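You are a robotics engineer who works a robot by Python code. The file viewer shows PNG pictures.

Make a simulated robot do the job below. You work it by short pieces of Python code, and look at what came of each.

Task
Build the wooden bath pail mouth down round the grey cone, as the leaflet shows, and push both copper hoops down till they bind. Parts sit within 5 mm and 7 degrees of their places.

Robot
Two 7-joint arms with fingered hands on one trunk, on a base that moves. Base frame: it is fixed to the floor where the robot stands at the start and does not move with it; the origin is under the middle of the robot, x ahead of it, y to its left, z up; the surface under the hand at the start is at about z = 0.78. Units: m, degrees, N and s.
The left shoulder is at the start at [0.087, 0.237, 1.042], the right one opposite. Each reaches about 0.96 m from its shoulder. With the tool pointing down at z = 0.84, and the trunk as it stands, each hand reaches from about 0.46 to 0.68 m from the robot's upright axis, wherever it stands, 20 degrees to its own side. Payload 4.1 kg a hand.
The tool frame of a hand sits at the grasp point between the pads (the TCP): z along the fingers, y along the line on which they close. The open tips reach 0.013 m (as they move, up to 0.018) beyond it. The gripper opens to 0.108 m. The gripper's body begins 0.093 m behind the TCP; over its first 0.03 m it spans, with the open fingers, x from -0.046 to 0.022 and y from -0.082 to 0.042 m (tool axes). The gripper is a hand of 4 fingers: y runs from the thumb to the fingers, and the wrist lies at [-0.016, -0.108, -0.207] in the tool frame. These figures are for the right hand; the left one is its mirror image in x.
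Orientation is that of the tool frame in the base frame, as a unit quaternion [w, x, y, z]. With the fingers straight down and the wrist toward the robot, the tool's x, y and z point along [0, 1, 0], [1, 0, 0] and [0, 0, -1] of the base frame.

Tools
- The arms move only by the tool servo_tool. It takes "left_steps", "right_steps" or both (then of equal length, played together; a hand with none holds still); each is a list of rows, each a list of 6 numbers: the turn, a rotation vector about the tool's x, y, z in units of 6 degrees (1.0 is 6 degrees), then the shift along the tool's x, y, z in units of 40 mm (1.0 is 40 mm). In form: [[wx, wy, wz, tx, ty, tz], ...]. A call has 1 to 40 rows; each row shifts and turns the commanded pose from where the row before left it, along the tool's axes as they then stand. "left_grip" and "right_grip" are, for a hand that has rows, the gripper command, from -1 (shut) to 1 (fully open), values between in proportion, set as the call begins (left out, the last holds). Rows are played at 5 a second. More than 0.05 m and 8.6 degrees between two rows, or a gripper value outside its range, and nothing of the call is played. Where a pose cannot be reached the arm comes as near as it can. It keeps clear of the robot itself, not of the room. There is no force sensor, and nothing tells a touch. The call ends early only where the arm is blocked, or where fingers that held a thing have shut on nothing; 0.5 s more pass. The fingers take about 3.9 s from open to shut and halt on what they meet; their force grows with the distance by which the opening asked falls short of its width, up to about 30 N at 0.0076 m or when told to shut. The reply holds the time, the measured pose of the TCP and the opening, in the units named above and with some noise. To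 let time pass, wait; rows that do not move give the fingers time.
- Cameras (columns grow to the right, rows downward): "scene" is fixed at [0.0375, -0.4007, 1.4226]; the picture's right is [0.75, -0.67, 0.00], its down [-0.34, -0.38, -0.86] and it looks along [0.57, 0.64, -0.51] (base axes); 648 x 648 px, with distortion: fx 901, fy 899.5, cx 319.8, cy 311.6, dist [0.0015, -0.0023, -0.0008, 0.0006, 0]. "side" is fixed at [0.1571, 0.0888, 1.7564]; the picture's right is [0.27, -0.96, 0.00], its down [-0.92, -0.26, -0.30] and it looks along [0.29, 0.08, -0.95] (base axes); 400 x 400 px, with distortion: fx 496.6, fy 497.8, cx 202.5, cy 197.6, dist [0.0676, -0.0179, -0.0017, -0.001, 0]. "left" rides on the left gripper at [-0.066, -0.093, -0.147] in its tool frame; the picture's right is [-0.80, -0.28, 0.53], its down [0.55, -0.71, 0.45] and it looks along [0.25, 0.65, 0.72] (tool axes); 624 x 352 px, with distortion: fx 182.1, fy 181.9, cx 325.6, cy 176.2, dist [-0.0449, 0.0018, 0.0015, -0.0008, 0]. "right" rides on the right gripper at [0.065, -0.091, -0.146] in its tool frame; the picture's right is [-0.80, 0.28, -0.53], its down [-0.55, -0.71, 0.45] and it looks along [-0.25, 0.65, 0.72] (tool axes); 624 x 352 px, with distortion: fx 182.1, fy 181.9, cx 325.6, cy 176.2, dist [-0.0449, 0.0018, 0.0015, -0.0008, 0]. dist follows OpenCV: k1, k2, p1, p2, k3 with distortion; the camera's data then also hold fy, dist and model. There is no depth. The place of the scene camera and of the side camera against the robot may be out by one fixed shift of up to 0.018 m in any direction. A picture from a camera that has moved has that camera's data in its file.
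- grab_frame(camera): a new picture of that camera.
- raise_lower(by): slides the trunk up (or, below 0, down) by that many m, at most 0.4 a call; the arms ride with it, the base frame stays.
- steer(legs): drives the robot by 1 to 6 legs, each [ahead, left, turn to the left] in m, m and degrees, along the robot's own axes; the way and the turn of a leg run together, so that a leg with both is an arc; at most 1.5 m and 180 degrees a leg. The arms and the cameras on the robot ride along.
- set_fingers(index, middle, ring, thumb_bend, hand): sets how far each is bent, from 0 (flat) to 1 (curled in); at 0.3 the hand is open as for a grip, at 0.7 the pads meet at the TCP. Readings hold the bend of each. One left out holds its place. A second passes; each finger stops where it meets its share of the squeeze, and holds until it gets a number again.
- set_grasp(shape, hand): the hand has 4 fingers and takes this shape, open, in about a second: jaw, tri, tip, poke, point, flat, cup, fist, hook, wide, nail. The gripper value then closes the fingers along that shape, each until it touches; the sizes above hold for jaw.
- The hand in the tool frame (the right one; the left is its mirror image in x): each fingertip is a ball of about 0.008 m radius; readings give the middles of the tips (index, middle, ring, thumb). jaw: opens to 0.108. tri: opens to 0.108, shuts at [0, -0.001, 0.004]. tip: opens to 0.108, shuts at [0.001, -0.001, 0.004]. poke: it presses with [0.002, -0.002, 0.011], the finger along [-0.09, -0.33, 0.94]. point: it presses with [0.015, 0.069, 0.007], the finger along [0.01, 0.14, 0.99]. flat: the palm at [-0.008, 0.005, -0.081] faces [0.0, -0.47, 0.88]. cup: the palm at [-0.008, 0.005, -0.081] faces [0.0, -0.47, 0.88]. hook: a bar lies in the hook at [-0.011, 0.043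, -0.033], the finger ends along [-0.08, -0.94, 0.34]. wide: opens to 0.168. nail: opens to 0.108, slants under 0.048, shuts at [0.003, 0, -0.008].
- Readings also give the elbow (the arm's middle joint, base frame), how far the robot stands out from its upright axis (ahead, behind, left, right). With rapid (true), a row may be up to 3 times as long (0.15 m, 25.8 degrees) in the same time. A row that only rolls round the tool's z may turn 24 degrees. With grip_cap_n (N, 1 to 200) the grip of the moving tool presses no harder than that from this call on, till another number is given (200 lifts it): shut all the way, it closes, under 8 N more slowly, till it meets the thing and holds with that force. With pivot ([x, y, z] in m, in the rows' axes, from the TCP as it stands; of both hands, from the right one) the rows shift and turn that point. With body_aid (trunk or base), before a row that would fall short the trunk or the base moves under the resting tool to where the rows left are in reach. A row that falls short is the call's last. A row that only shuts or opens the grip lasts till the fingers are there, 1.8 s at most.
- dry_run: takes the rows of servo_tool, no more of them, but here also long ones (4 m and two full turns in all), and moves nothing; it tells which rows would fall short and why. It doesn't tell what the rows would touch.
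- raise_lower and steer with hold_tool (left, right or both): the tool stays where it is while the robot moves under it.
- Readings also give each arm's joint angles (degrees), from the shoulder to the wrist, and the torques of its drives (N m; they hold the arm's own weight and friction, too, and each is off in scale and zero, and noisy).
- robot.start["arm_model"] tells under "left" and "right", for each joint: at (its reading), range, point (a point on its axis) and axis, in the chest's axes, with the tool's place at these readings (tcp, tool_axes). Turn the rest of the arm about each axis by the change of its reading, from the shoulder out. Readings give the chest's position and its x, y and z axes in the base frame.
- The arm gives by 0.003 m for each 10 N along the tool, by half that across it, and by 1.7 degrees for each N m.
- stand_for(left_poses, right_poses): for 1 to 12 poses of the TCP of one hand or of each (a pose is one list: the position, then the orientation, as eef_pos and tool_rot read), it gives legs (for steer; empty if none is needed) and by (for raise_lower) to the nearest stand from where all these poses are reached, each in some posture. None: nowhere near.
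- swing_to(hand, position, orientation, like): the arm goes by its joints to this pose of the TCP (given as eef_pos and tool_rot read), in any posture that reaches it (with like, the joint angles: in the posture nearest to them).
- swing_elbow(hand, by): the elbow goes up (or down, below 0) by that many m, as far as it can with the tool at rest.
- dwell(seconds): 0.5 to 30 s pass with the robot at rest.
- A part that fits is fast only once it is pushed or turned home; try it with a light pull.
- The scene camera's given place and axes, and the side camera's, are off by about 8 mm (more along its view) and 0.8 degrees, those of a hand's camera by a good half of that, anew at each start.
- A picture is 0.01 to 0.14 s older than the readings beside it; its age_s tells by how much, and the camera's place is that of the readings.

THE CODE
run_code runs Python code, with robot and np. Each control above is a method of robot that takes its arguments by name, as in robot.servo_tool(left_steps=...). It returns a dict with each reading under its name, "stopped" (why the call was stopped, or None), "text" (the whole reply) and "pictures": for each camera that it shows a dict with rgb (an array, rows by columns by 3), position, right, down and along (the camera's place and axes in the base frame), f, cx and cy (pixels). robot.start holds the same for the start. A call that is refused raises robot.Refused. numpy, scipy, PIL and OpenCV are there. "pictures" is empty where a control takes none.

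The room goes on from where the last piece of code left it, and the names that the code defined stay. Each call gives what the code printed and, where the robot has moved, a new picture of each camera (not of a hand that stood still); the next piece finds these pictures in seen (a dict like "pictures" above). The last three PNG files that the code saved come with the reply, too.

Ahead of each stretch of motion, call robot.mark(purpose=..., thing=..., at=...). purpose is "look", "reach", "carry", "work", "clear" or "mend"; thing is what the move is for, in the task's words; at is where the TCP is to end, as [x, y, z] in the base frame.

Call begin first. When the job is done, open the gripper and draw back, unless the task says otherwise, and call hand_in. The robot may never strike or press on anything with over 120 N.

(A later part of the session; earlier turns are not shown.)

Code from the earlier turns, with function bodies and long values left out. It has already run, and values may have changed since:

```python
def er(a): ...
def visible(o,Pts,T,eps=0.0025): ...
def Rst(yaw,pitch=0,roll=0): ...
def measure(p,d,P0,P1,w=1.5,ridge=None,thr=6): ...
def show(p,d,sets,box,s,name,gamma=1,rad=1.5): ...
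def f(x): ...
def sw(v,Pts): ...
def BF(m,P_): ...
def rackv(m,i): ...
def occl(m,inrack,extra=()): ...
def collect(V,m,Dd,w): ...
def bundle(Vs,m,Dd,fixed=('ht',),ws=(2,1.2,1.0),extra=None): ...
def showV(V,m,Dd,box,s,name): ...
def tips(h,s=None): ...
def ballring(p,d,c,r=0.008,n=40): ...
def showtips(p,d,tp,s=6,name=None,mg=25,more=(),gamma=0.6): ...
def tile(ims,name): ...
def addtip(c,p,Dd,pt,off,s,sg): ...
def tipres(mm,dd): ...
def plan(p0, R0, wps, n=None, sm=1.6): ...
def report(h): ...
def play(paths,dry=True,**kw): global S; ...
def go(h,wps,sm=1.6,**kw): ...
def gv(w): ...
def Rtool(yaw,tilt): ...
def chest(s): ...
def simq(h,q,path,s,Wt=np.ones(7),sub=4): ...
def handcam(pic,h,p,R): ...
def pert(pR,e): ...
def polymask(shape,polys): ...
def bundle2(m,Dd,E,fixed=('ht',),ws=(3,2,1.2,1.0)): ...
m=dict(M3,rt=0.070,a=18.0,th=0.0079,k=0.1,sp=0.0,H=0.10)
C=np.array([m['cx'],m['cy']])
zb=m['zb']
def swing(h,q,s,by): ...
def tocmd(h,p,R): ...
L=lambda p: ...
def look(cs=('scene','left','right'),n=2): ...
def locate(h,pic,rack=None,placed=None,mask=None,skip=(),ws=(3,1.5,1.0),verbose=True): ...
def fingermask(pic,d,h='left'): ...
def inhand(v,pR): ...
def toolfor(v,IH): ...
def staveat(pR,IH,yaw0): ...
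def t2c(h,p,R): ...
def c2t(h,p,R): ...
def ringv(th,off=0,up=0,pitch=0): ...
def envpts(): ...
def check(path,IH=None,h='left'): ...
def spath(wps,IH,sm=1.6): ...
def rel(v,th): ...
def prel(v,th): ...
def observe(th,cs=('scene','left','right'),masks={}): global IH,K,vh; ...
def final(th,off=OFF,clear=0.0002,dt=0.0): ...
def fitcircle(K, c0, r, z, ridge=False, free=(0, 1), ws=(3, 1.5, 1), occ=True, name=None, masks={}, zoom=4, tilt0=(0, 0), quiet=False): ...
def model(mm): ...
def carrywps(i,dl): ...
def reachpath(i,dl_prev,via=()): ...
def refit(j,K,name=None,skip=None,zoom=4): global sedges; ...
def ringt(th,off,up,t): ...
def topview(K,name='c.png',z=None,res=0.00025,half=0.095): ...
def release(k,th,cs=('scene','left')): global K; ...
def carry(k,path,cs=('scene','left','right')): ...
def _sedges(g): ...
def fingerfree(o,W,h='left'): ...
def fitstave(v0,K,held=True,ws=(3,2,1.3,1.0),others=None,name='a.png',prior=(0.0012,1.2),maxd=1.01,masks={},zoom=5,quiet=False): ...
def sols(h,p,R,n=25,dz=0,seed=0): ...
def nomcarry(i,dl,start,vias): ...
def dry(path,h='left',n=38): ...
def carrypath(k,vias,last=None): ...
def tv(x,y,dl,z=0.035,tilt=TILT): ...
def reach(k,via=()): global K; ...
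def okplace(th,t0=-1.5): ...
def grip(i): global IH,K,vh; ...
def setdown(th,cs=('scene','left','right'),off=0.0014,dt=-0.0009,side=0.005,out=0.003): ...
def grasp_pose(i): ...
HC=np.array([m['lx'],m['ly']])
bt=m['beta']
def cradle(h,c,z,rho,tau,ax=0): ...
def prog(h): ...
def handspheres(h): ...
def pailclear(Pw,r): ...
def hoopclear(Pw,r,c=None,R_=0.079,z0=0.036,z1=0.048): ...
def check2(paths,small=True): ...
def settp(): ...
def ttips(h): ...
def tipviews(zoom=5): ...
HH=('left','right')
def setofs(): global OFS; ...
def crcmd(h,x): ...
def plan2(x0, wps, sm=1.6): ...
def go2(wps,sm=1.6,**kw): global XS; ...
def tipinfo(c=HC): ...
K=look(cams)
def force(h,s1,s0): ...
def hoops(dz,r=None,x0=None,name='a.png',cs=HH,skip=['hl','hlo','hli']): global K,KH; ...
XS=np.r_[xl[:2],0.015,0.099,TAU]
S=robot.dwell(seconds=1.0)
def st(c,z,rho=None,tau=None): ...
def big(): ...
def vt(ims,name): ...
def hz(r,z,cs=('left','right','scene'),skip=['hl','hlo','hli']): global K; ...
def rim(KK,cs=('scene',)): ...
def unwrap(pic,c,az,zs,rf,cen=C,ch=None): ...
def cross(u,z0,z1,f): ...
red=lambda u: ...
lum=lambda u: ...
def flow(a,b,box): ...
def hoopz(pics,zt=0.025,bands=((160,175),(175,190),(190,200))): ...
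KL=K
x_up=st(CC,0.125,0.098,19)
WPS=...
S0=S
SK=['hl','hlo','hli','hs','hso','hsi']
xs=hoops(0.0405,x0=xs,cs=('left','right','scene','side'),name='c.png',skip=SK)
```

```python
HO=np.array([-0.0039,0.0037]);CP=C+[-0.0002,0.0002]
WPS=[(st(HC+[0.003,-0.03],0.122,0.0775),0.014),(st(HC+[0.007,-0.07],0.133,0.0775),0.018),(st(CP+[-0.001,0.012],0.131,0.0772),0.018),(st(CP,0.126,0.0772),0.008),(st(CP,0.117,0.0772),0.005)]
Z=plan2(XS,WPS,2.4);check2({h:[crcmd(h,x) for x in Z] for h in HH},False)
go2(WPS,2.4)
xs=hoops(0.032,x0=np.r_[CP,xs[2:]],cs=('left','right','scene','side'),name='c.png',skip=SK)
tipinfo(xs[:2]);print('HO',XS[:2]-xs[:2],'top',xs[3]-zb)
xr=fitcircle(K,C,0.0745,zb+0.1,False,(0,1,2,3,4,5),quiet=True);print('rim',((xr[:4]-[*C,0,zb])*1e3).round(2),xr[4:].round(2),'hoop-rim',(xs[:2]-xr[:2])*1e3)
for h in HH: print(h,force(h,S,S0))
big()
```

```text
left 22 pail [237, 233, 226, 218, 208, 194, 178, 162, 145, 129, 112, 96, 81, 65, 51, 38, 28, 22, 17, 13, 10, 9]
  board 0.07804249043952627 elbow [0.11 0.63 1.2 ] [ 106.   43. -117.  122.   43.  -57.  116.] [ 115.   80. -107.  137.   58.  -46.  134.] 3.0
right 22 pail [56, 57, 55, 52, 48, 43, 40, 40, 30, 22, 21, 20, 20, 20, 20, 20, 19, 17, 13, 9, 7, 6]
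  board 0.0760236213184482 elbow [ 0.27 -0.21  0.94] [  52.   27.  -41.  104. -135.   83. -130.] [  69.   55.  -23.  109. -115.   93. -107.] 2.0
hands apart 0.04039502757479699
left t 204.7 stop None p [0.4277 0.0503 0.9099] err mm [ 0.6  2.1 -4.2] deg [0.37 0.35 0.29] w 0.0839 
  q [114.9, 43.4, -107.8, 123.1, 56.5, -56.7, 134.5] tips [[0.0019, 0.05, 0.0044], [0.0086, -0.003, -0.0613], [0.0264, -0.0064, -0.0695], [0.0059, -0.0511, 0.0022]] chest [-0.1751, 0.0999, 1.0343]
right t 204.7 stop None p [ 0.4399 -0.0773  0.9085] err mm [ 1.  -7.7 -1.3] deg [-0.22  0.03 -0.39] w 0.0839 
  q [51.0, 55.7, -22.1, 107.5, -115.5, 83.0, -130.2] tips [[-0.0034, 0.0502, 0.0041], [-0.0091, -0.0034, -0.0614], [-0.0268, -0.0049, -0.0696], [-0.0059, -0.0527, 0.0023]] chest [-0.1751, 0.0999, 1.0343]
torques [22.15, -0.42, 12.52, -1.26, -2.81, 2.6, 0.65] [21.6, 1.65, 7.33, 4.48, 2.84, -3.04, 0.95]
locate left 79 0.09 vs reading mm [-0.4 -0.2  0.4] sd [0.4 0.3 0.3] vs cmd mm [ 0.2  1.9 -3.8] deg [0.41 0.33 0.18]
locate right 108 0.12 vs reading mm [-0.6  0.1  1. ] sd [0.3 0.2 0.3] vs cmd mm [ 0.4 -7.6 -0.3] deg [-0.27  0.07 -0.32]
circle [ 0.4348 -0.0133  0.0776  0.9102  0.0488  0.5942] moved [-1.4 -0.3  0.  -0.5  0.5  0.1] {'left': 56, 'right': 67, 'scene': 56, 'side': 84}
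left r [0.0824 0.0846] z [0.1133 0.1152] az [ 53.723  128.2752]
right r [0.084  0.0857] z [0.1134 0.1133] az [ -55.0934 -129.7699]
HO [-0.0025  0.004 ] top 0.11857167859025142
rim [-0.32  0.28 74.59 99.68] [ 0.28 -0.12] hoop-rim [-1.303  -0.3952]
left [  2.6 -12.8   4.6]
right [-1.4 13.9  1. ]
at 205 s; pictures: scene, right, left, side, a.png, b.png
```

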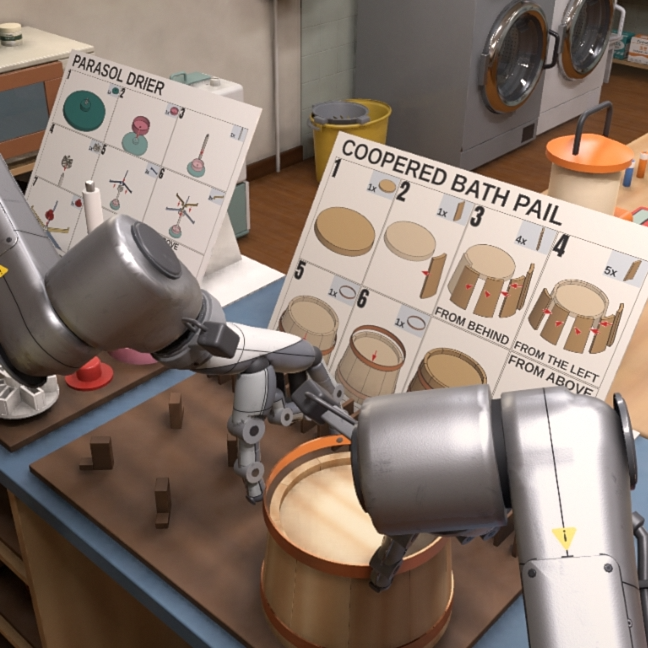

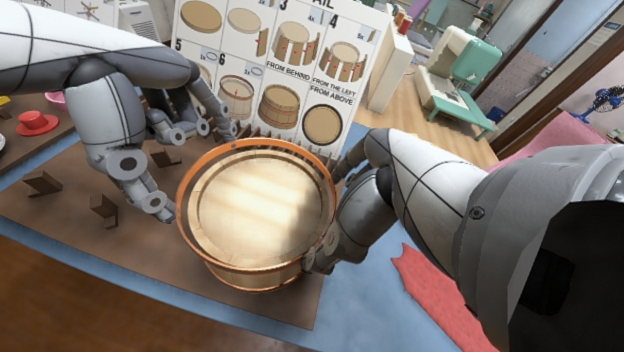

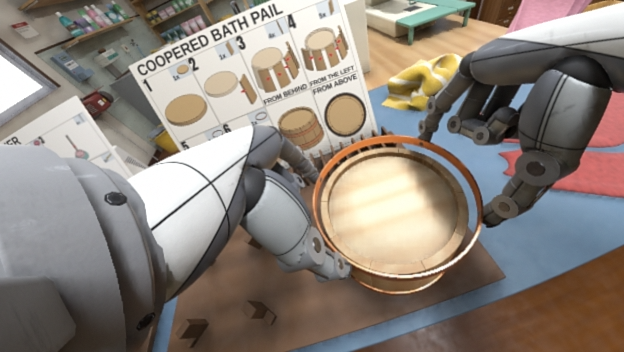

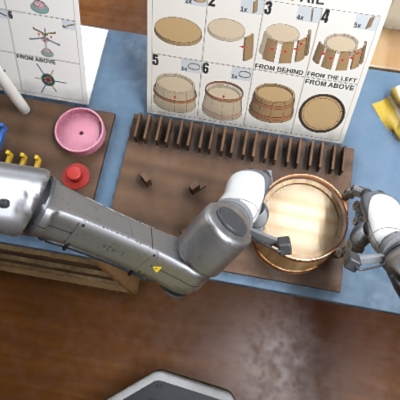

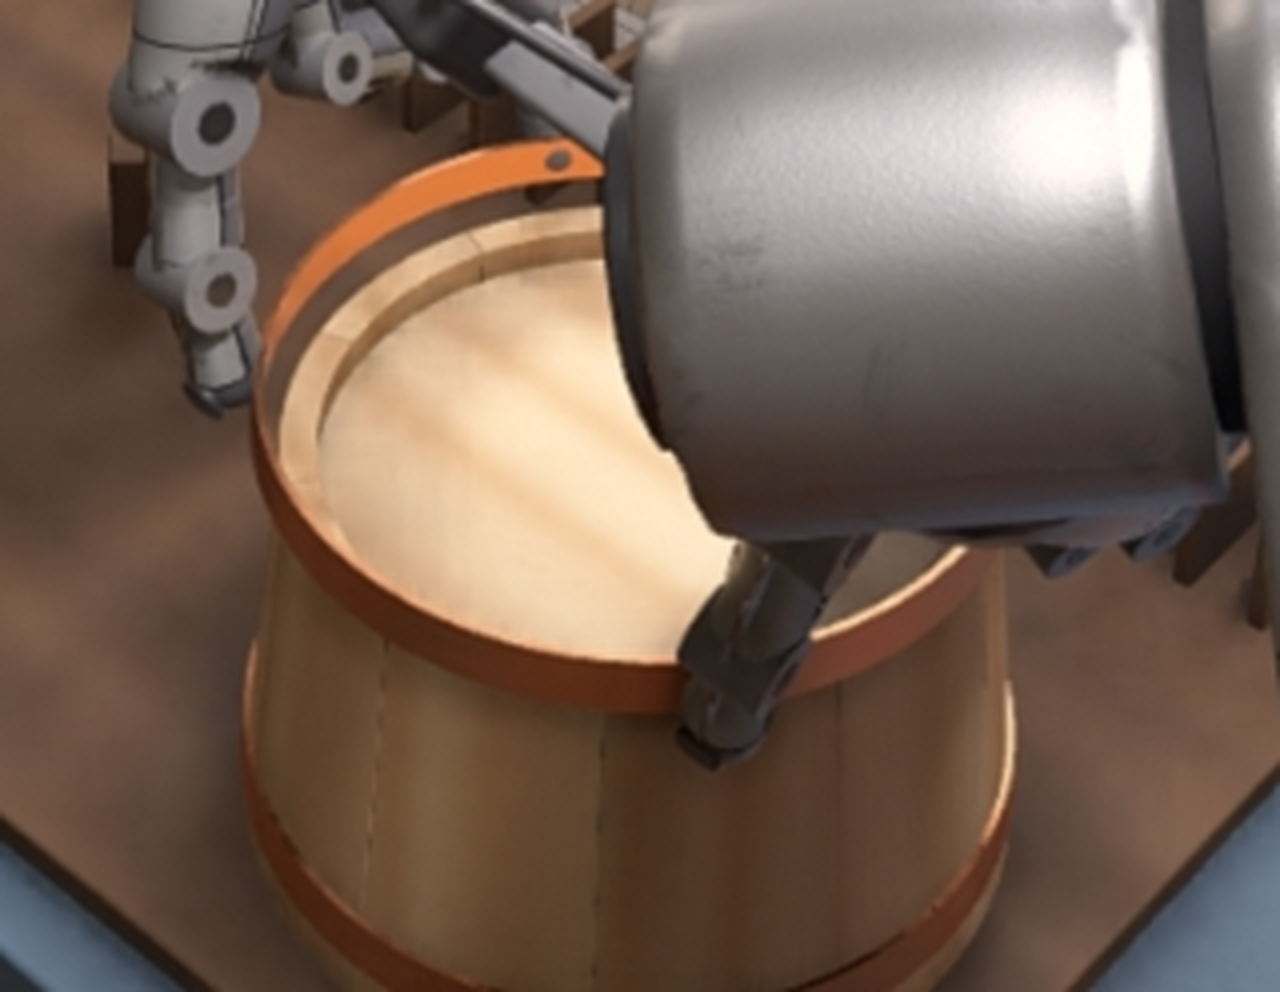

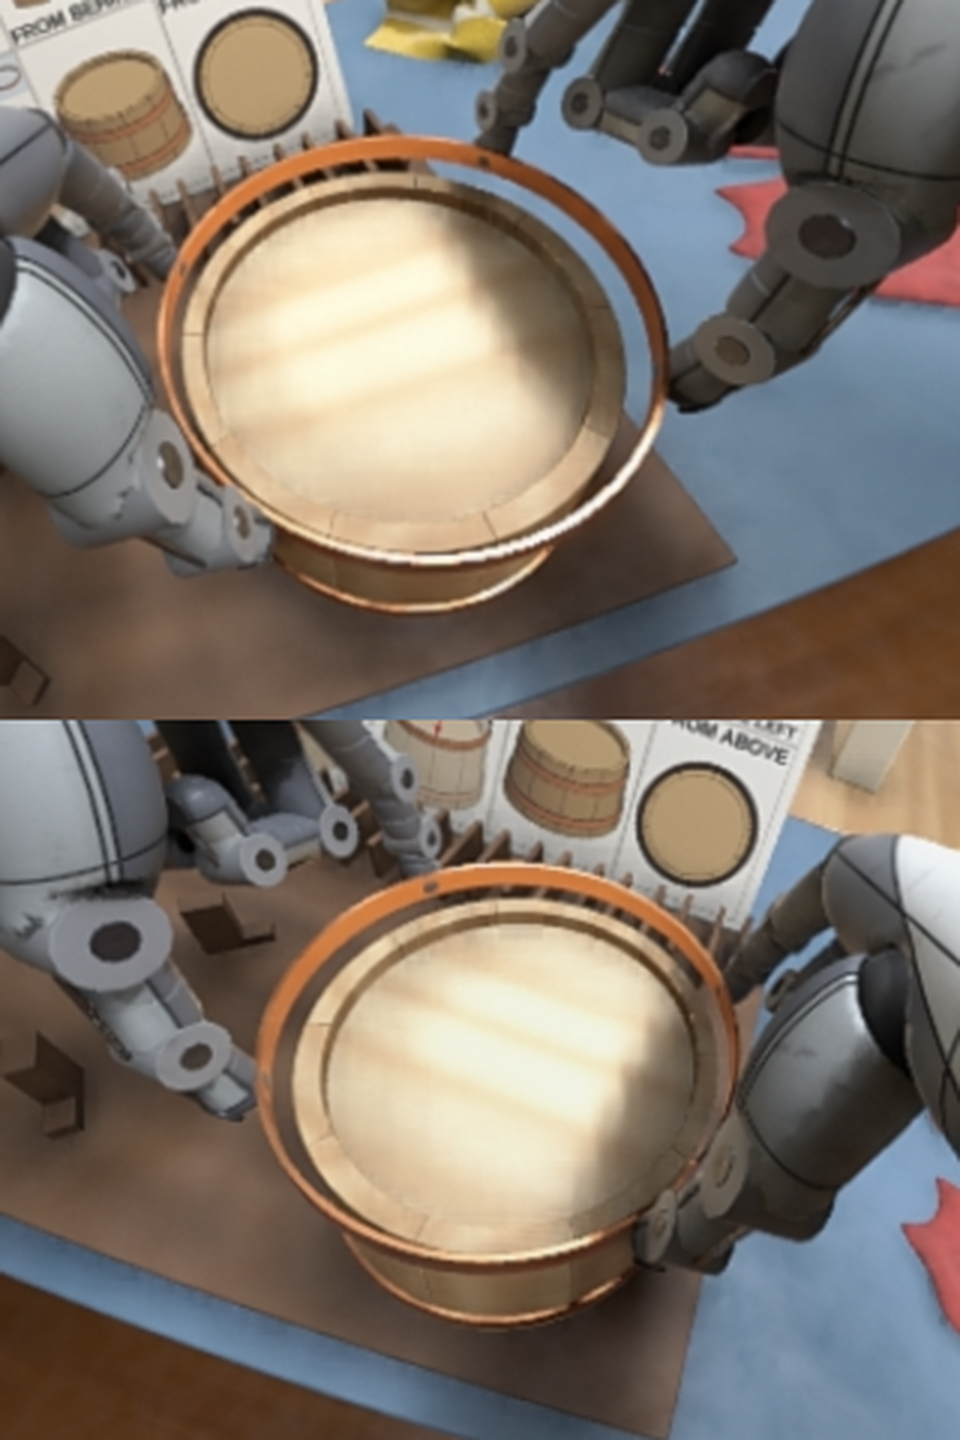

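```python
HO=np.array([-0.0026,0.0035])
go2([(st(CP,0.114,0.0772),0.002),(st(CP,0.087,0.0772),0.004)],1.6)
xs=hoops(-0.028,x0=np.r_[CP,xs[2:]],cs=('left','right','scene','side'),name='c.png',skip=SK)
tipinfo(xs[:2]);print('HO',XS[:2]-xs[:2],'top',xs[3]-zb)
xr=fitcircle(K,C,0.0745,zb+0.1,False,(0,1,2,3,4,5),quiet=True);print('rim',((xr[:4]-[*C,0,zb])*1e3).round(2),xr[4:].round(2),'hoop-rim',(xs[:2]-xr[:2])*1e3)
for h in HH: print(h,force(h,S,S0))
SA=S;KA=K
big()
```

```text
left t 207.5 stop None p [0.428  0.0519 0.8794] err mm [-0.4  3.9 -4.7] deg [0.46 0.3  0.46] w 0.0839 
  q [111.8, 42.0, -109.3, 122.9, 51.5, -56.9, 137.4] tips [[0.0019, 0.05, 0.0044], [0.0086, -0.003, -0.0613], [0.0264, -0.0064, -0.0695], [0.0064, -0.0525, 0.0028]] chest [-0.1742, 0.1011, 1.0346]
right t 207.5 stop None p [ 0.4421 -0.0768  0.8786] err mm [ 1.9 -7.  -1.2] deg [-0.13 -0.03 -0.48] w 0.0842 
  q [48.1, 55.4, -23.3, 107.8, -117.5, 80.1, -130.5] tips [[-0.0019, 0.0495, 0.0036], [-0.0091, -0.0034, -0.0614], [-0.0268, -0.0049, -0.0696], [-0.0059, -0.0527, 0.0023]] chest [-0.1742, 0.1011, 1.0346]
torques [21.97, 0.12, 11.68, -0.78, -2.75, 2.16, 0.5] [20.41, 3.2, 7.69, 5.55, 2.59, -2.74, 0.91]
locate left 67 0.11 vs reading mm [ 0.1 -1.   0.9] sd [0.3 0.3 0.3] vs cmd mm [-0.3  3.  -3.8] deg [0.4  0.31 0.33]
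locate right 95 0.1 vs reading mm [-1.4  0.1  1.2] sd [0.3 0.2 0.3] vs cmd mm [ 0.5 -6.9 -0. ] deg [-0.21  0.02 -0.34]
circle [ 0.4358 -0.0124  0.0776  0.8814 -0.0764 -0.4492] moved [-0.4  0.6  0.  -0.8 -0.1 -1. ] {'left': 30, 'right': 31, 'scene': 36, 'side': 42}
left r [0.0824 0.0857] z [0.0834 0.0845] az [ 53.9193 129.1447]
right r [0.0831 0.0858] z [0.0847 0.0835] az [ -54.9087 -129.4574]
HO [-0.0022  0.0029] top 0.08973755703979935
rim [-0.44  0.36 74.56 99.94] [ 0.08 -0.1 ] hoop-rim [-0.1344  0.4314]
left [  2.  -10.7   4.7]
right [-2.1 11.6  1.5]
at 207 s; pictures: scene, right, left, side, a.png, b.png
```

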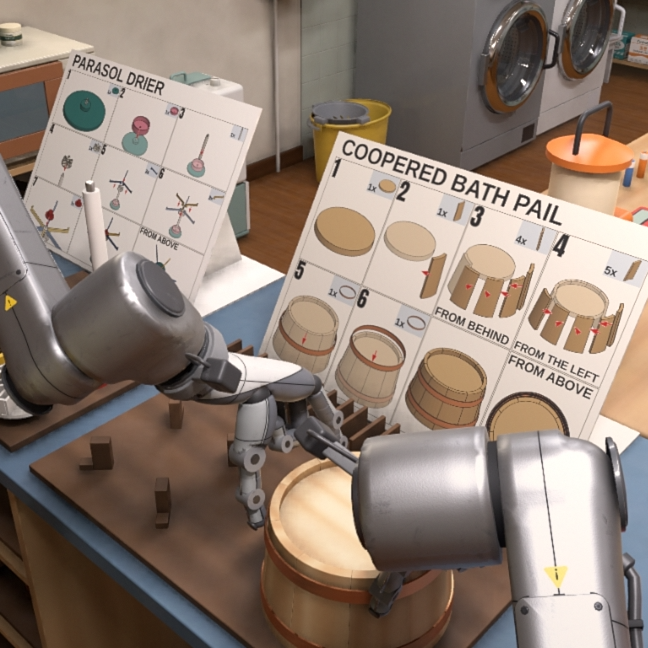

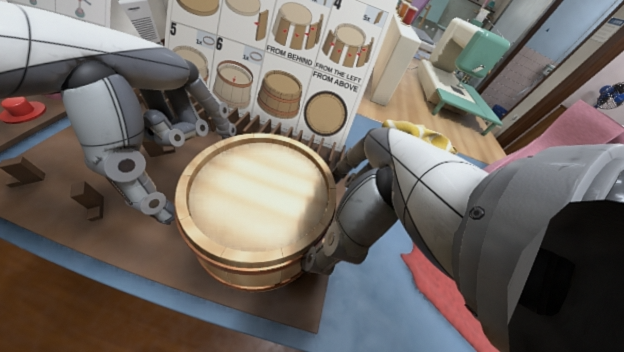

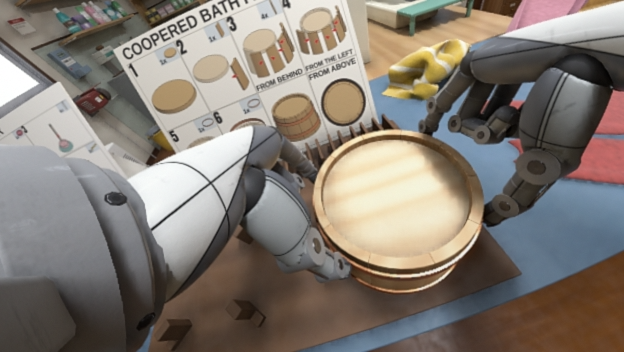

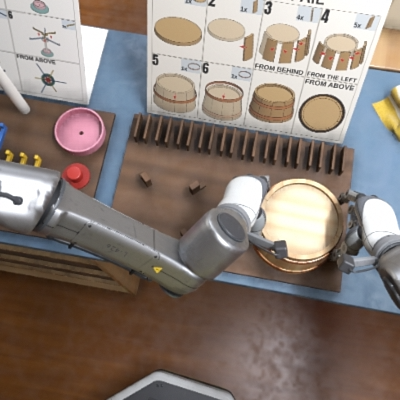

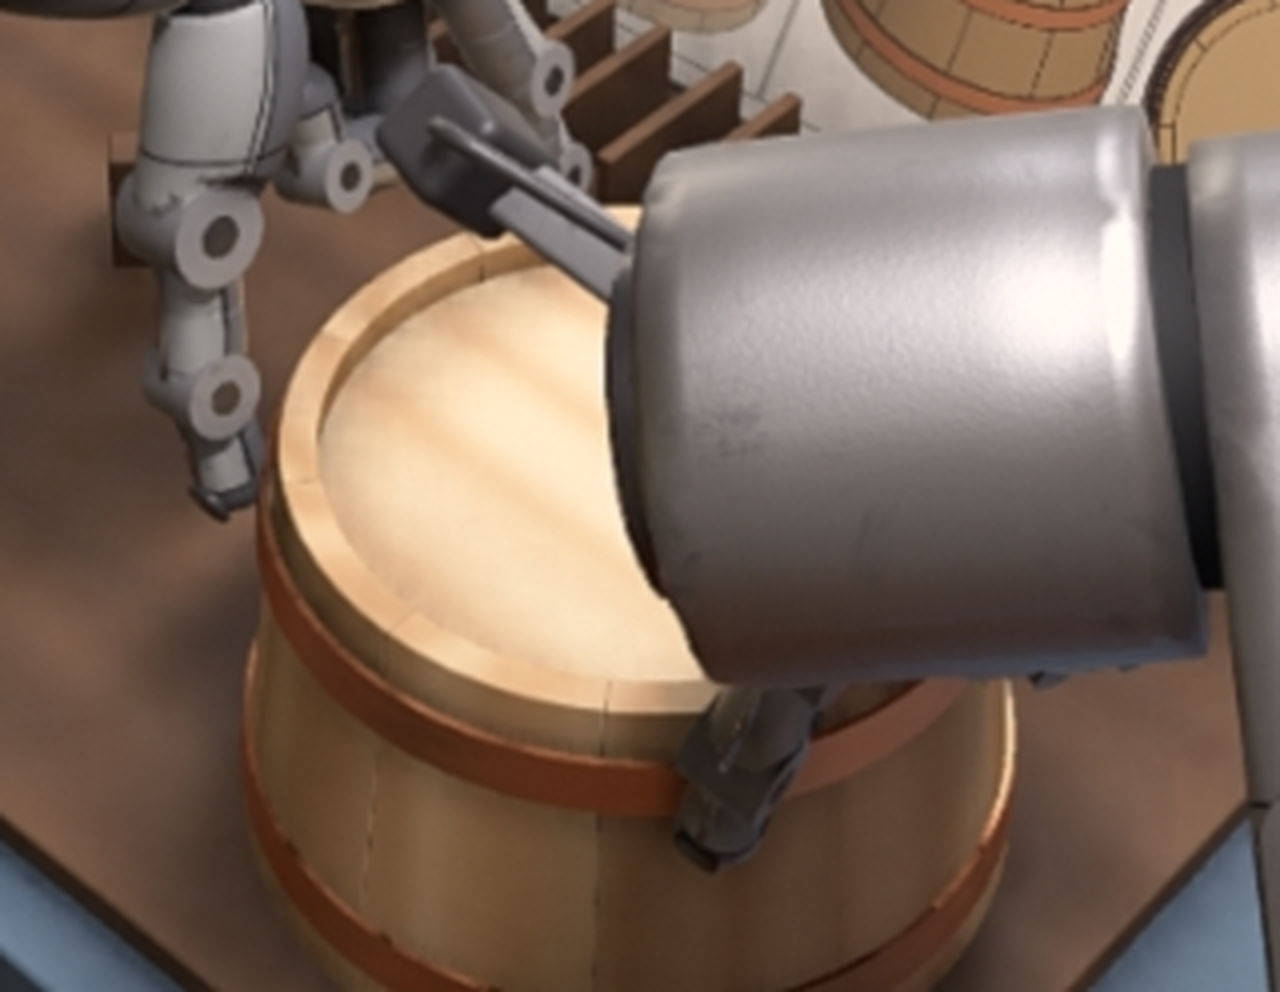

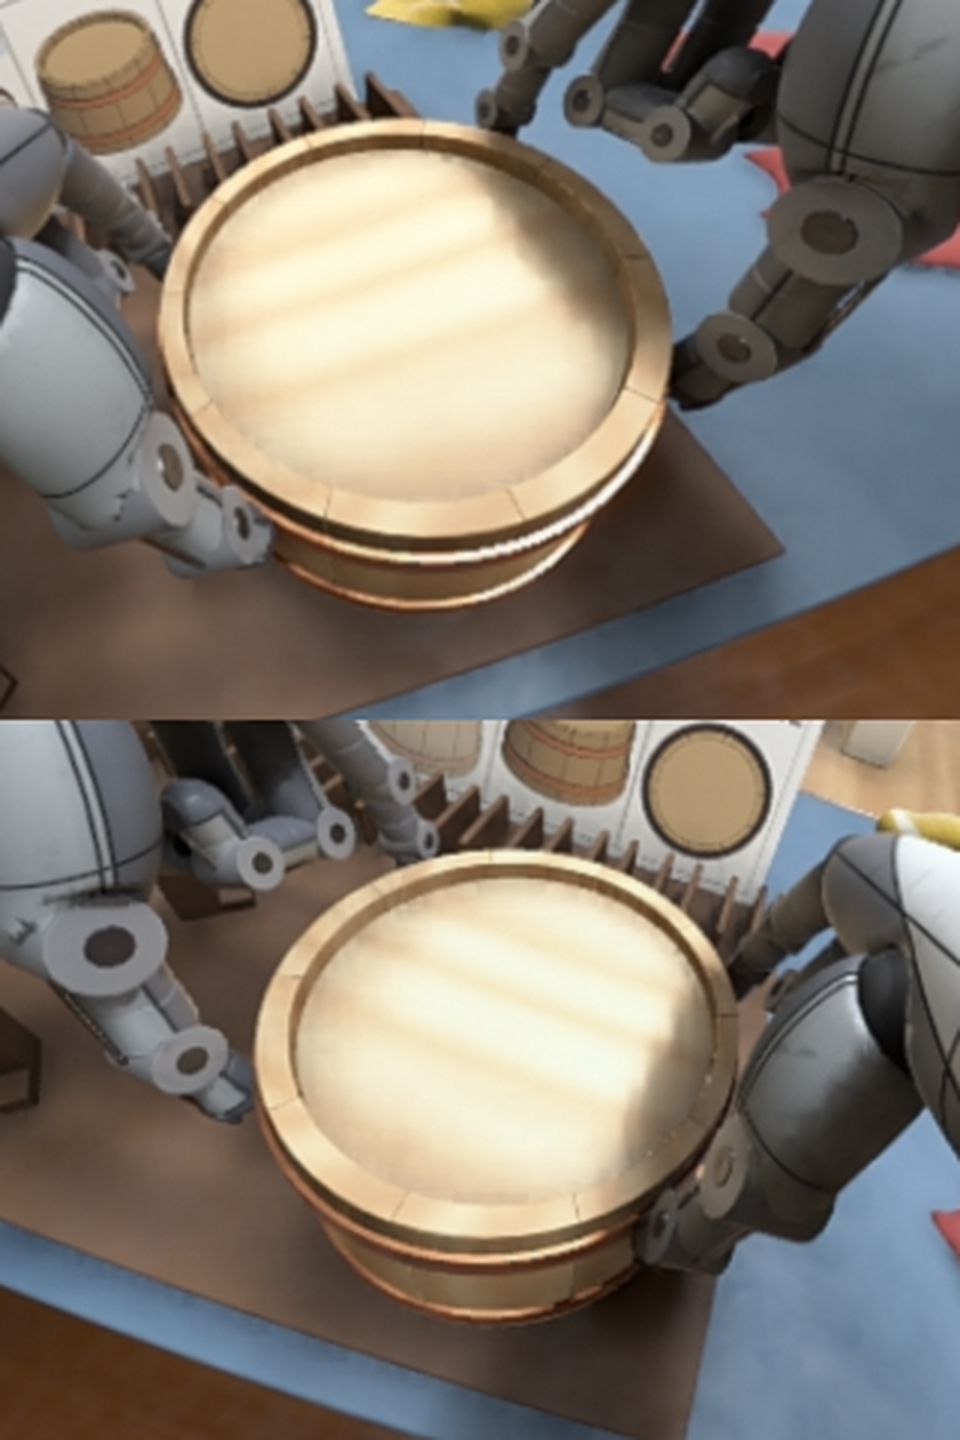

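```python
HO=np.array([-0.0023,0.0031])
robot.mark(purpose='work',thing='small copper hoop',at=[float(v) for v in crcmd('left',st(CP,0.071,0.0722))[0]])
go2([(st(CP,0.079,0.073),0.0025),(st(CP+[0.0005,0],0.071,0.0722),0.0015)],1.4)
def hs_(z):
    global xs,xr
    xs=hoops(0,x0=np.r_[CP,xs[2],zb+z,0,0],cs=('left','right','scene','side'),name='c.png',skip=SK);tipinfo(CP);print('top',xs[3]-zb)
    xr=fitcircle(K,C,0.0745,zb+0.1,False,(0,1,2,3,4,5),quiet=True);print('rim',((xr[:4]-[*C,0,zb])*1e3).round(2),xr[4:].round(2))
    for h in HH: print(h,force(h,S,S0),force(h,S,SA))
hs_(0.079);SB=S;KB=K
hoopz([KA['scene']],0.089);hoopz([K['scene']],0.078);hoopz([KL['scene'],K['scene']],0.025)
big()
```

```text
left t 210.0 stop None p [0.4293 0.0484 0.8684] err mm [-0.6  7.4  0.3] deg [0.55 0.32 0.05] w 0.0874 
  q [110.3, 40.9, -109.4, 121.8, 50.0, -57.1, 137.6] tips [[0.0035, 0.0537, 0.0033], [0.0086, -0.003, -0.0613], [0.0264, -0.0064, -0.0695], [0.0058, -0.0538, 0.0018]] chest [-0.1758, 0.1008, 1.0336]
right t 210.0 stop None p [ 0.4428 -0.0737  0.8659] err mm [  2.5 -10.    2.1] deg [-0.21 -0.01 -0.15] w 0.085 
  q [47.0, 54.0, -23.2, 107.4, -119.0, 79.8, -131.5] tips [[-0.0035, 0.0501, 0.0035], [-0.0091, -0.0034, -0.0614], [-0.0268, -0.0049, -0.0696], [-0.006, -0.0554, 0.0021]] chest [-0.1758, 0.1008, 1.0336]
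torques [20.15, -5.84, 13.16, 0.44, -2.9, 4.09, 0.94] [19.71, -4.72, 3.57, 7.65, 4.26, -3.84, 1.41]
locate left 65 0.09 vs reading mm [-0.5 -1.4 -0.2] sd [0.3 0.3 0.3] vs cmd mm [-1.   6.   0.2] deg [ 0.53  0.3  -0.01]
locate right 92 0.15 vs reading mm [-1.  -0.2  2.1] sd [0.3 0.2 0.3] vs cmd mm [  1.4 -10.2   4.2] deg [-0.52  0.05  0.02]
circle [ 0.4364 -0.0129  0.0776  0.8663 -0.3096  3.0071] moved [ 0.2  0.1  0.  -4.3 -0.3  3. ] {'left': 27, 'right': 25, 'scene': 28, 'side': 30}
left r [0.0833 0.0839] z [0.0718 0.0736] az [ 51.1903 131.2318]
right r [0.0825 0.0847] z [0.0724 0.0719] az [ -53.2403 -131.5473]
top 0.07469642652527742
rim [ 0.03  0.23 74.43 99.86] [ 0.22 -0.02]
left [  4.2 -22.   -3.1] [  2.  -11.2  -7.6]
right [-0.9 25.7 -5.6] [ 1.1 14.2 -7.2]
160 175 rim 98.77 top 85.52 bot 71.16
175 190 rim 99.01 top 85.80 bot 72.61
190 200 rim 99.21 top 86.44 bot 73.56
160 175 rim 99.75 top 76.64 bot 62.86
175 190 rim 99.75 top 77.03 bot 63.96
190 200 rim 99.71 top 77.26 bot 64.56
160 175 rim 98.79 top 21.53 bot 7.62 | rim 99.75 top 21.96 bot 8.70
175 190 rim 99.00 top 21.79 bot 8.40 | rim 99.75 top 22.92 bot 9.01
190 200 rim 99.22 top 22.21 bot 12.98 | rim 99.71 top 23.04 bot 13.01
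at 210 s; pictures: scene, right, left, side, a.png, b.png
```

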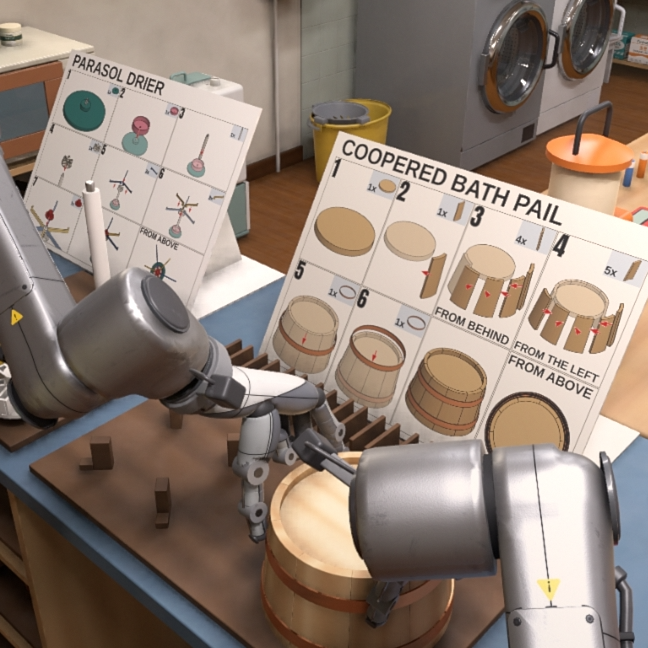

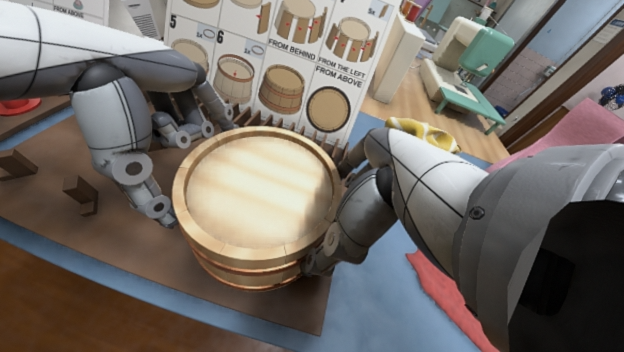

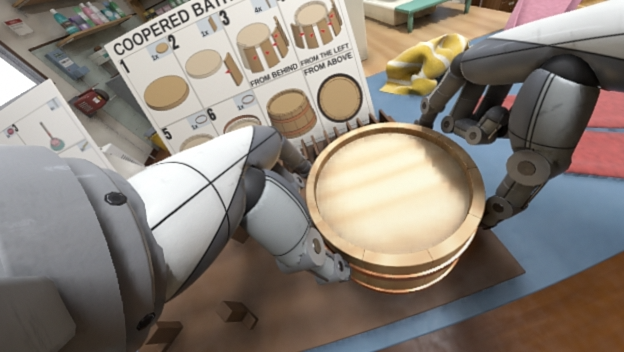

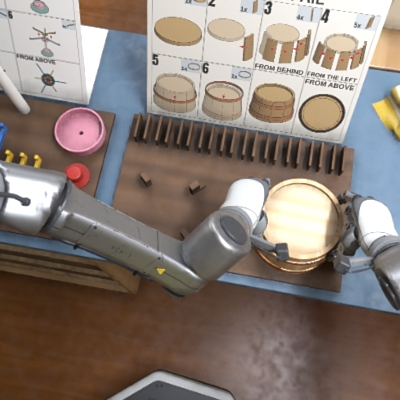

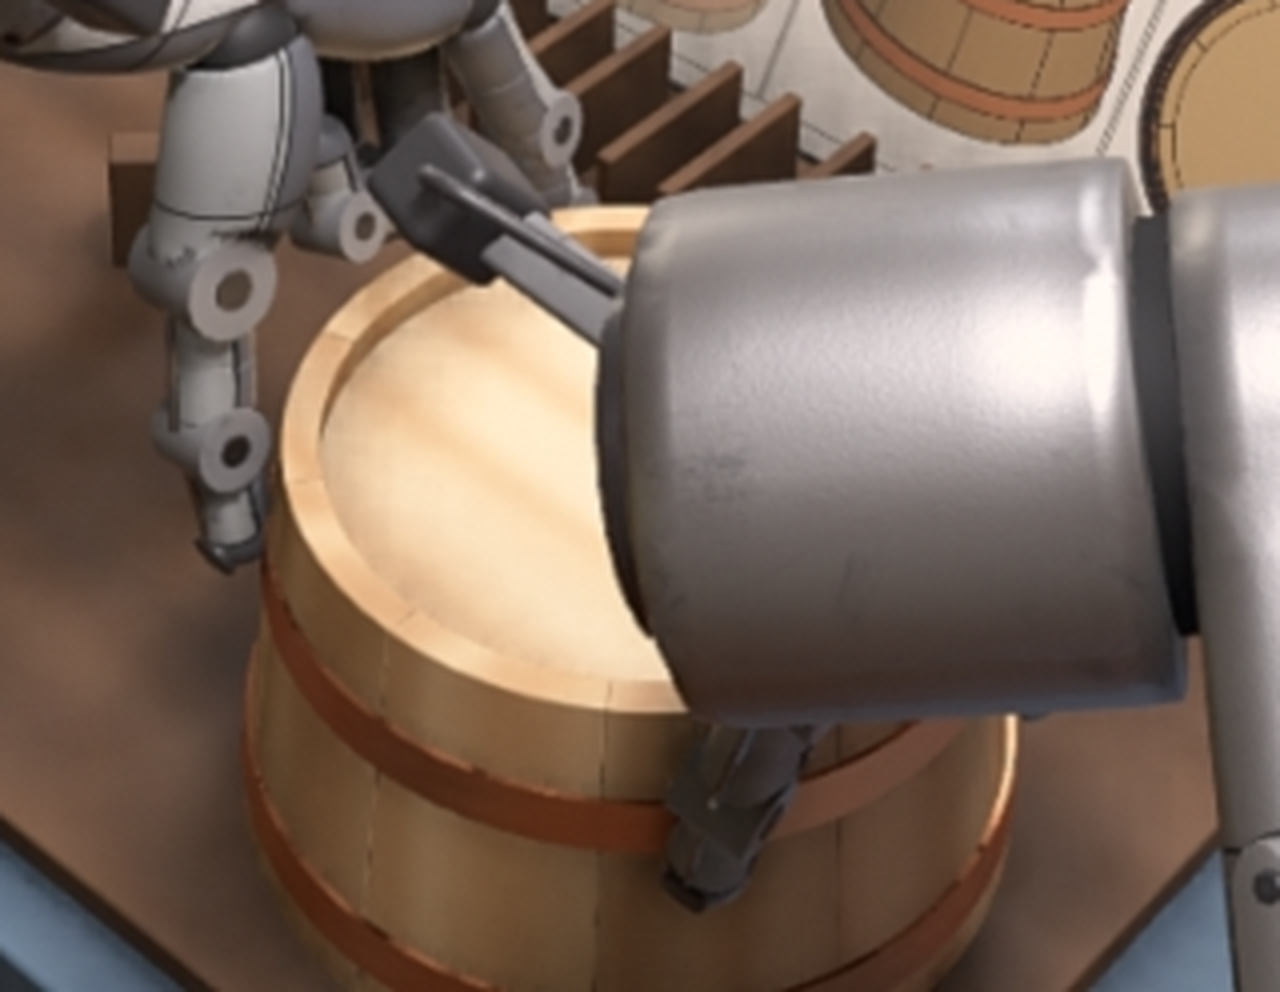

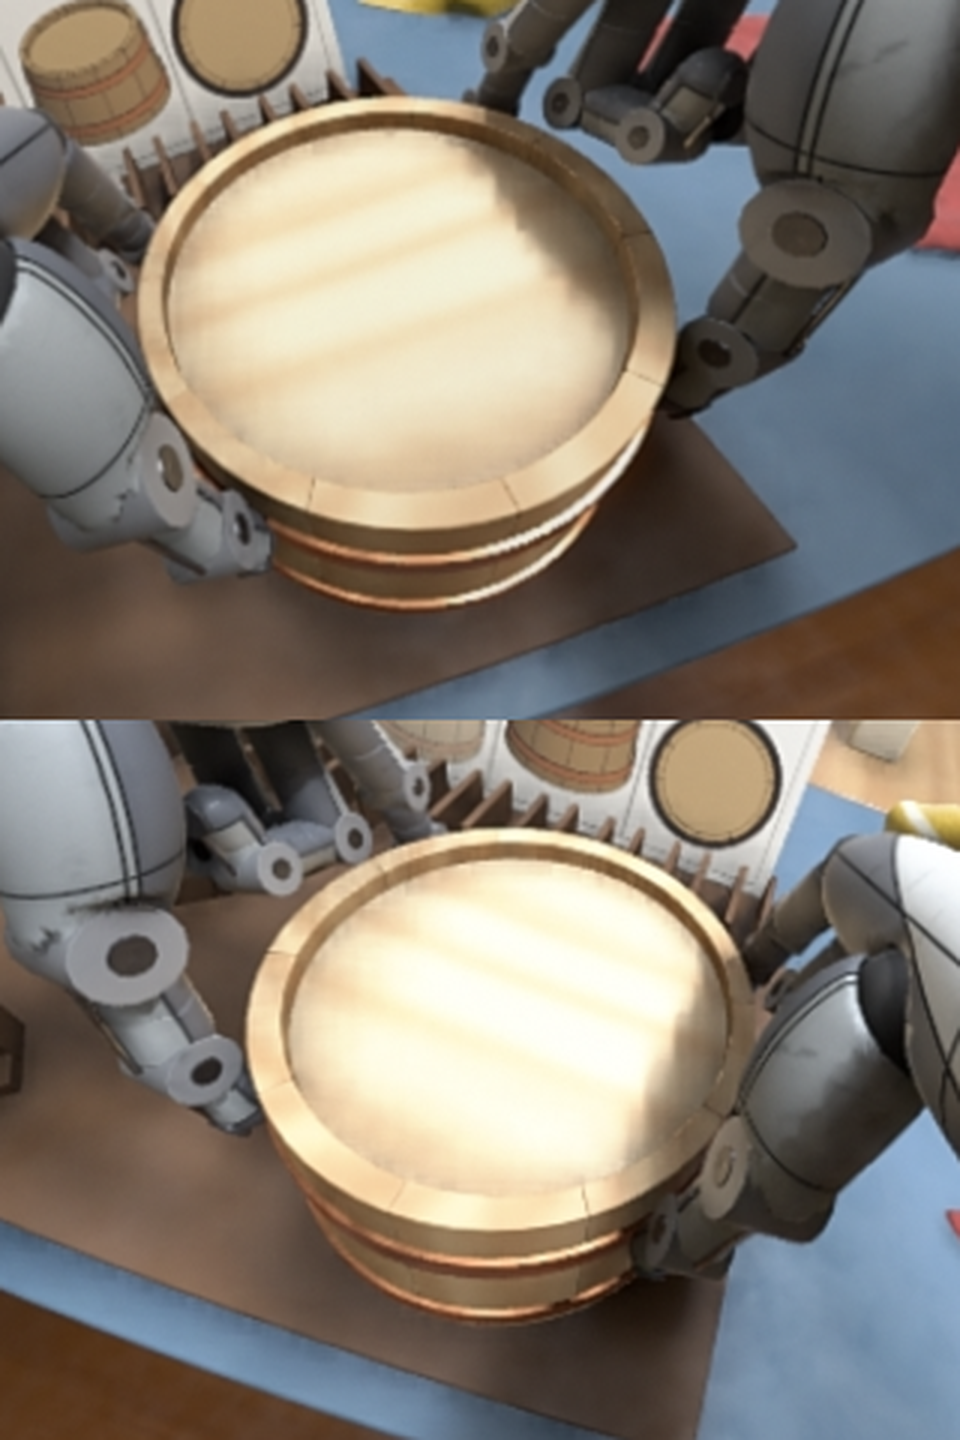

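```python
go2([(st(CP+[0.0005,0],0.0675,0.0712),0.0015)],1.2)
hs_(0.078);SE=S;KE=K
hoopz([KB['scene'],K['scene']],0.078,((160,175),(175,190),(190,205),(205,220)));hoopz([KB['scene'],K['scene']],0.025)
```

```text
left t 210.9 stop None p [0.4274 0.0467 0.8657] err mm [-2.6  7.   1.1] deg [0.56 0.17 0.07] w 0.0882 
  q [110.0, 40.6, -109.4, 121.7, 49.7, -57.2, 137.8] tips [[0.0038, 0.0551, 0.0034], [0.0086, -0.003, -0.0613], [0.0264, -0.0064, -0.0695], [0.0058, -0.0538, 0.0018]] chest [-0.1779, 0.1005, 1.0355]
right t 210.9 stop None p [ 0.4414 -0.074   0.8656] err mm [  1.2 -11.6   5.3] deg [-0.38 -0.19 -0.1 ] w 0.0855 
  q [46.8, 54.0, -23.3, 107.5, -119.1, 79.6, -131.4] tips [[-0.0029, 0.0518, 0.0024], [-0.0091, -0.0034, -0.0614], [-0.0268, -0.0049, -0.0696], [-0.008, -0.0548, 0.001]] chest [-0.1779, 0.1005, 1.0355]
torques [19.16, -6.39, 12.0, -0.06, -2.82, 4.29, 0.94] [17.82, -5.35, 2.14, 7.69, 4.14, -3.47, 1.39]
locate left 63 0.1 vs reading mm [ 0.8 -0.6  0.6] sd [0.3 0.3 0.3] vs cmd mm [-1.8  6.4  1.8] deg [0.52 0.08 0.02]
locate right 93 0.11 vs reading mm [-0.9  0.6  0.8] sd [0.3 0.2 0.3] vs cmd mm [  0.3 -11.    6.1] deg [-0.48 -0.17 -0.03]
circle [ 0.4362 -0.0128  0.0776  0.8701  0.0448 -0.0237] moved [-0.   0.1  0.   0.4  0.  -0. ] {'left': 27, 'right': 24, 'scene': 27, 'side': 35}
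left r [0.0833 0.0837] z [0.0699 0.0715] az [ 50.5964 131.9887]
right r [0.0821 0.0863] z [0.0723 0.0705] az [ -52.6265 -131.2268]
top 0.07844145411092718
rim [-0.23  0.2  74.42 99.99] [ 0.22 -0.02]
left [  6.7 -24.1  -6.8] [  4.4 -13.3 -11.2]
right [-0.7 26.3 -9.1] [  1.4  14.8 -10.7]
160 175 rim 99.75 top 76.64 bot 62.86 | rim 99.79 top 76.54 bot 62.43
175 190 rim 99.75 top 77.03 bot 63.96 | rim 99.79 top 76.44 bot 63.67
190 205 rim 99.78 top 77.44 bot 64.49 | rim 99.79 top 76.93 bot 64.07
205 220 rim 99.75 top 77.43 bot 64.66 | rim 99.76 top 76.84 bot 64.18
160 175 rim 99.75 top 21.96 bot 8.70 | rim 99.79 top 22.06 bot 8.74
175 190 rim 99.75 top 22.92 bot 9.01 | rim 99.79 top 22.90 bot 8.92
190 200 rim 99.71 top 23.04 bot 13.01 | rim 99.74 top 23.04 bot 13.01
at 211 s; pictures: scene, side
```

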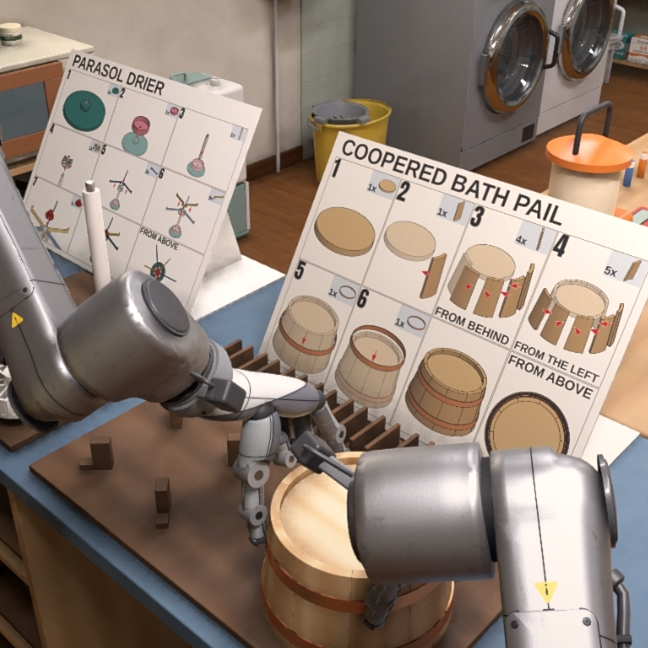

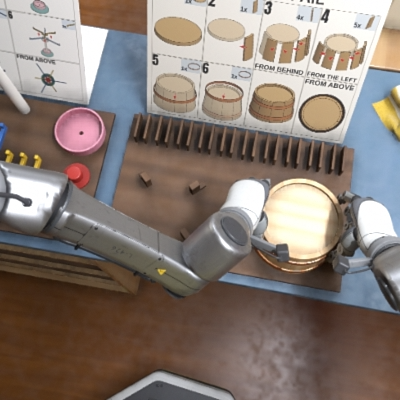

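```python
robot.mark(purpose='work',thing='small copper hoop',at=[float(v) for v in crcmd('left',st(CP,0.0768,0.0745))[0]])
go2([(st(CP,0.0735,0.0745),0.002),(st(CP,0.0768,0.0745),0.0015)],1.4)
hs_(0.080);SP=S;KP=K
hoopz([KE['scene'],K['scene']],0.0785,((160,175),(175,190),(190,205),(205,220)));hoopz([KE['scene'],K['scene']],0.025)
for nm,box in (('disc',(285,490,345,545)),('rack',(230,350,300,380))):
    print(nm,flow(KE['scene'],K['scene'],box))
big()
```

```text
left t 212.8 stop None p [0.4281 0.0476 0.8697] err mm [-1.   3.5 -4.2] deg [0.47 0.24 0.06] w 0.0882 
  q [110.3, 41.1, -109.0, 122.3, 50.2, -57.4, 137.6] tips [[0.0035, 0.0539, 0.0027], [0.0086, -0.003, -0.0613], [0.0264, -0.0064, -0.0695], [0.0058, -0.0538, 0.0018]] chest [-0.1756, 0.101, 1.034]
right t 212.8 stop None p [ 0.443  -0.0747  0.8676] err mm [ 2.9 -8.  -2. ] deg [-0.21  0.02 -0.31] w 0.086 
  q [47.1, 54.3, -23.2, 107.8, -118.7, 79.9, -130.9] tips [[-0.0043, 0.0506, 0.0025], [-0.0091, -0.0034, -0.0614], [-0.0268, -0.0049, -0.0696], [-0.008, -0.0548, 0.001]] chest [-0.1756, 0.101, 1.034]
torques [23.73, 1.57, 12.83, -1.49, -3.04, 2.19, 0.65] [23.28, 2.48, 8.42, 5.46, 2.86, -3.16, 1.04]
locate left 65 0.13 vs reading mm [ 0.4 -0.7 -0.2] sd [0.3 0.3 0.3] vs cmd mm [-0.5  2.8 -4.3] deg [0.43 0.15 0.04]
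locate right 94 0.13 vs reading mm [-1.9  0.9  1.2] sd [0.3 0.2 0.3] vs cmd mm [ 0.9 -7.1 -0.8] deg [-0.31  0.11 -0.16]
circle [ 0.4365 -0.0128  0.0776  0.8711 -0.2539  0.8093] moved [ 0.3  0.1  0.  -0.5 -0.3  0.8] {'left': 27, 'right': 25, 'scene': 22, 'side': 34}
left r [0.0833 0.084 ] z [0.0738 0.0748] az [ 51.3285 131.465 ]
right r [0.0831 0.0862] z [0.0739 0.0732] az [ -53.7957 -130.8246]
top 0.0794597950408833
rim [  0.38   0.18  74.58 101.45] [0.33 0.2 ]
left [  2.2 -10.7   7.6] [-0.   0.1  3. ]
right [-2.1 12.5  4.3] [0.  1.  2.7]
160 175 rim 99.79 top 76.56 bot 62.45 | rim 102.10 top 78.94 bot 65.04
175 190 rim 99.79 top 76.42 bot 63.68 | rim 101.91 top 79.14 bot 65.85
190 205 rim 99.79 top 76.91 bot 64.07 | rim 101.64 top 79.12 bot 66.14
205 220 rim 99.76 top 76.87 bot 64.19 | rim 101.39 top 78.78 bot 66.02
160 175 rim 99.79 top 22.06 bot 8.74 | rim 102.10 top 24.13 bot 10.50
175 190 rim 99.79 top 22.90 bot 8.92 | rim 101.91 top 24.96 bot 10.23
190 200 rim 99.74 top 23.04 bot 13.01 | rim 101.65 top 25.35 bot 13.27
disc (0.98, array([ 0.3 , -0.22], dtype=float32))
rack (0.87, array([ 1.4 , -2.69], dtype=float32))
at 213 s; pictures: scene, left, side, a.png, b.png
```

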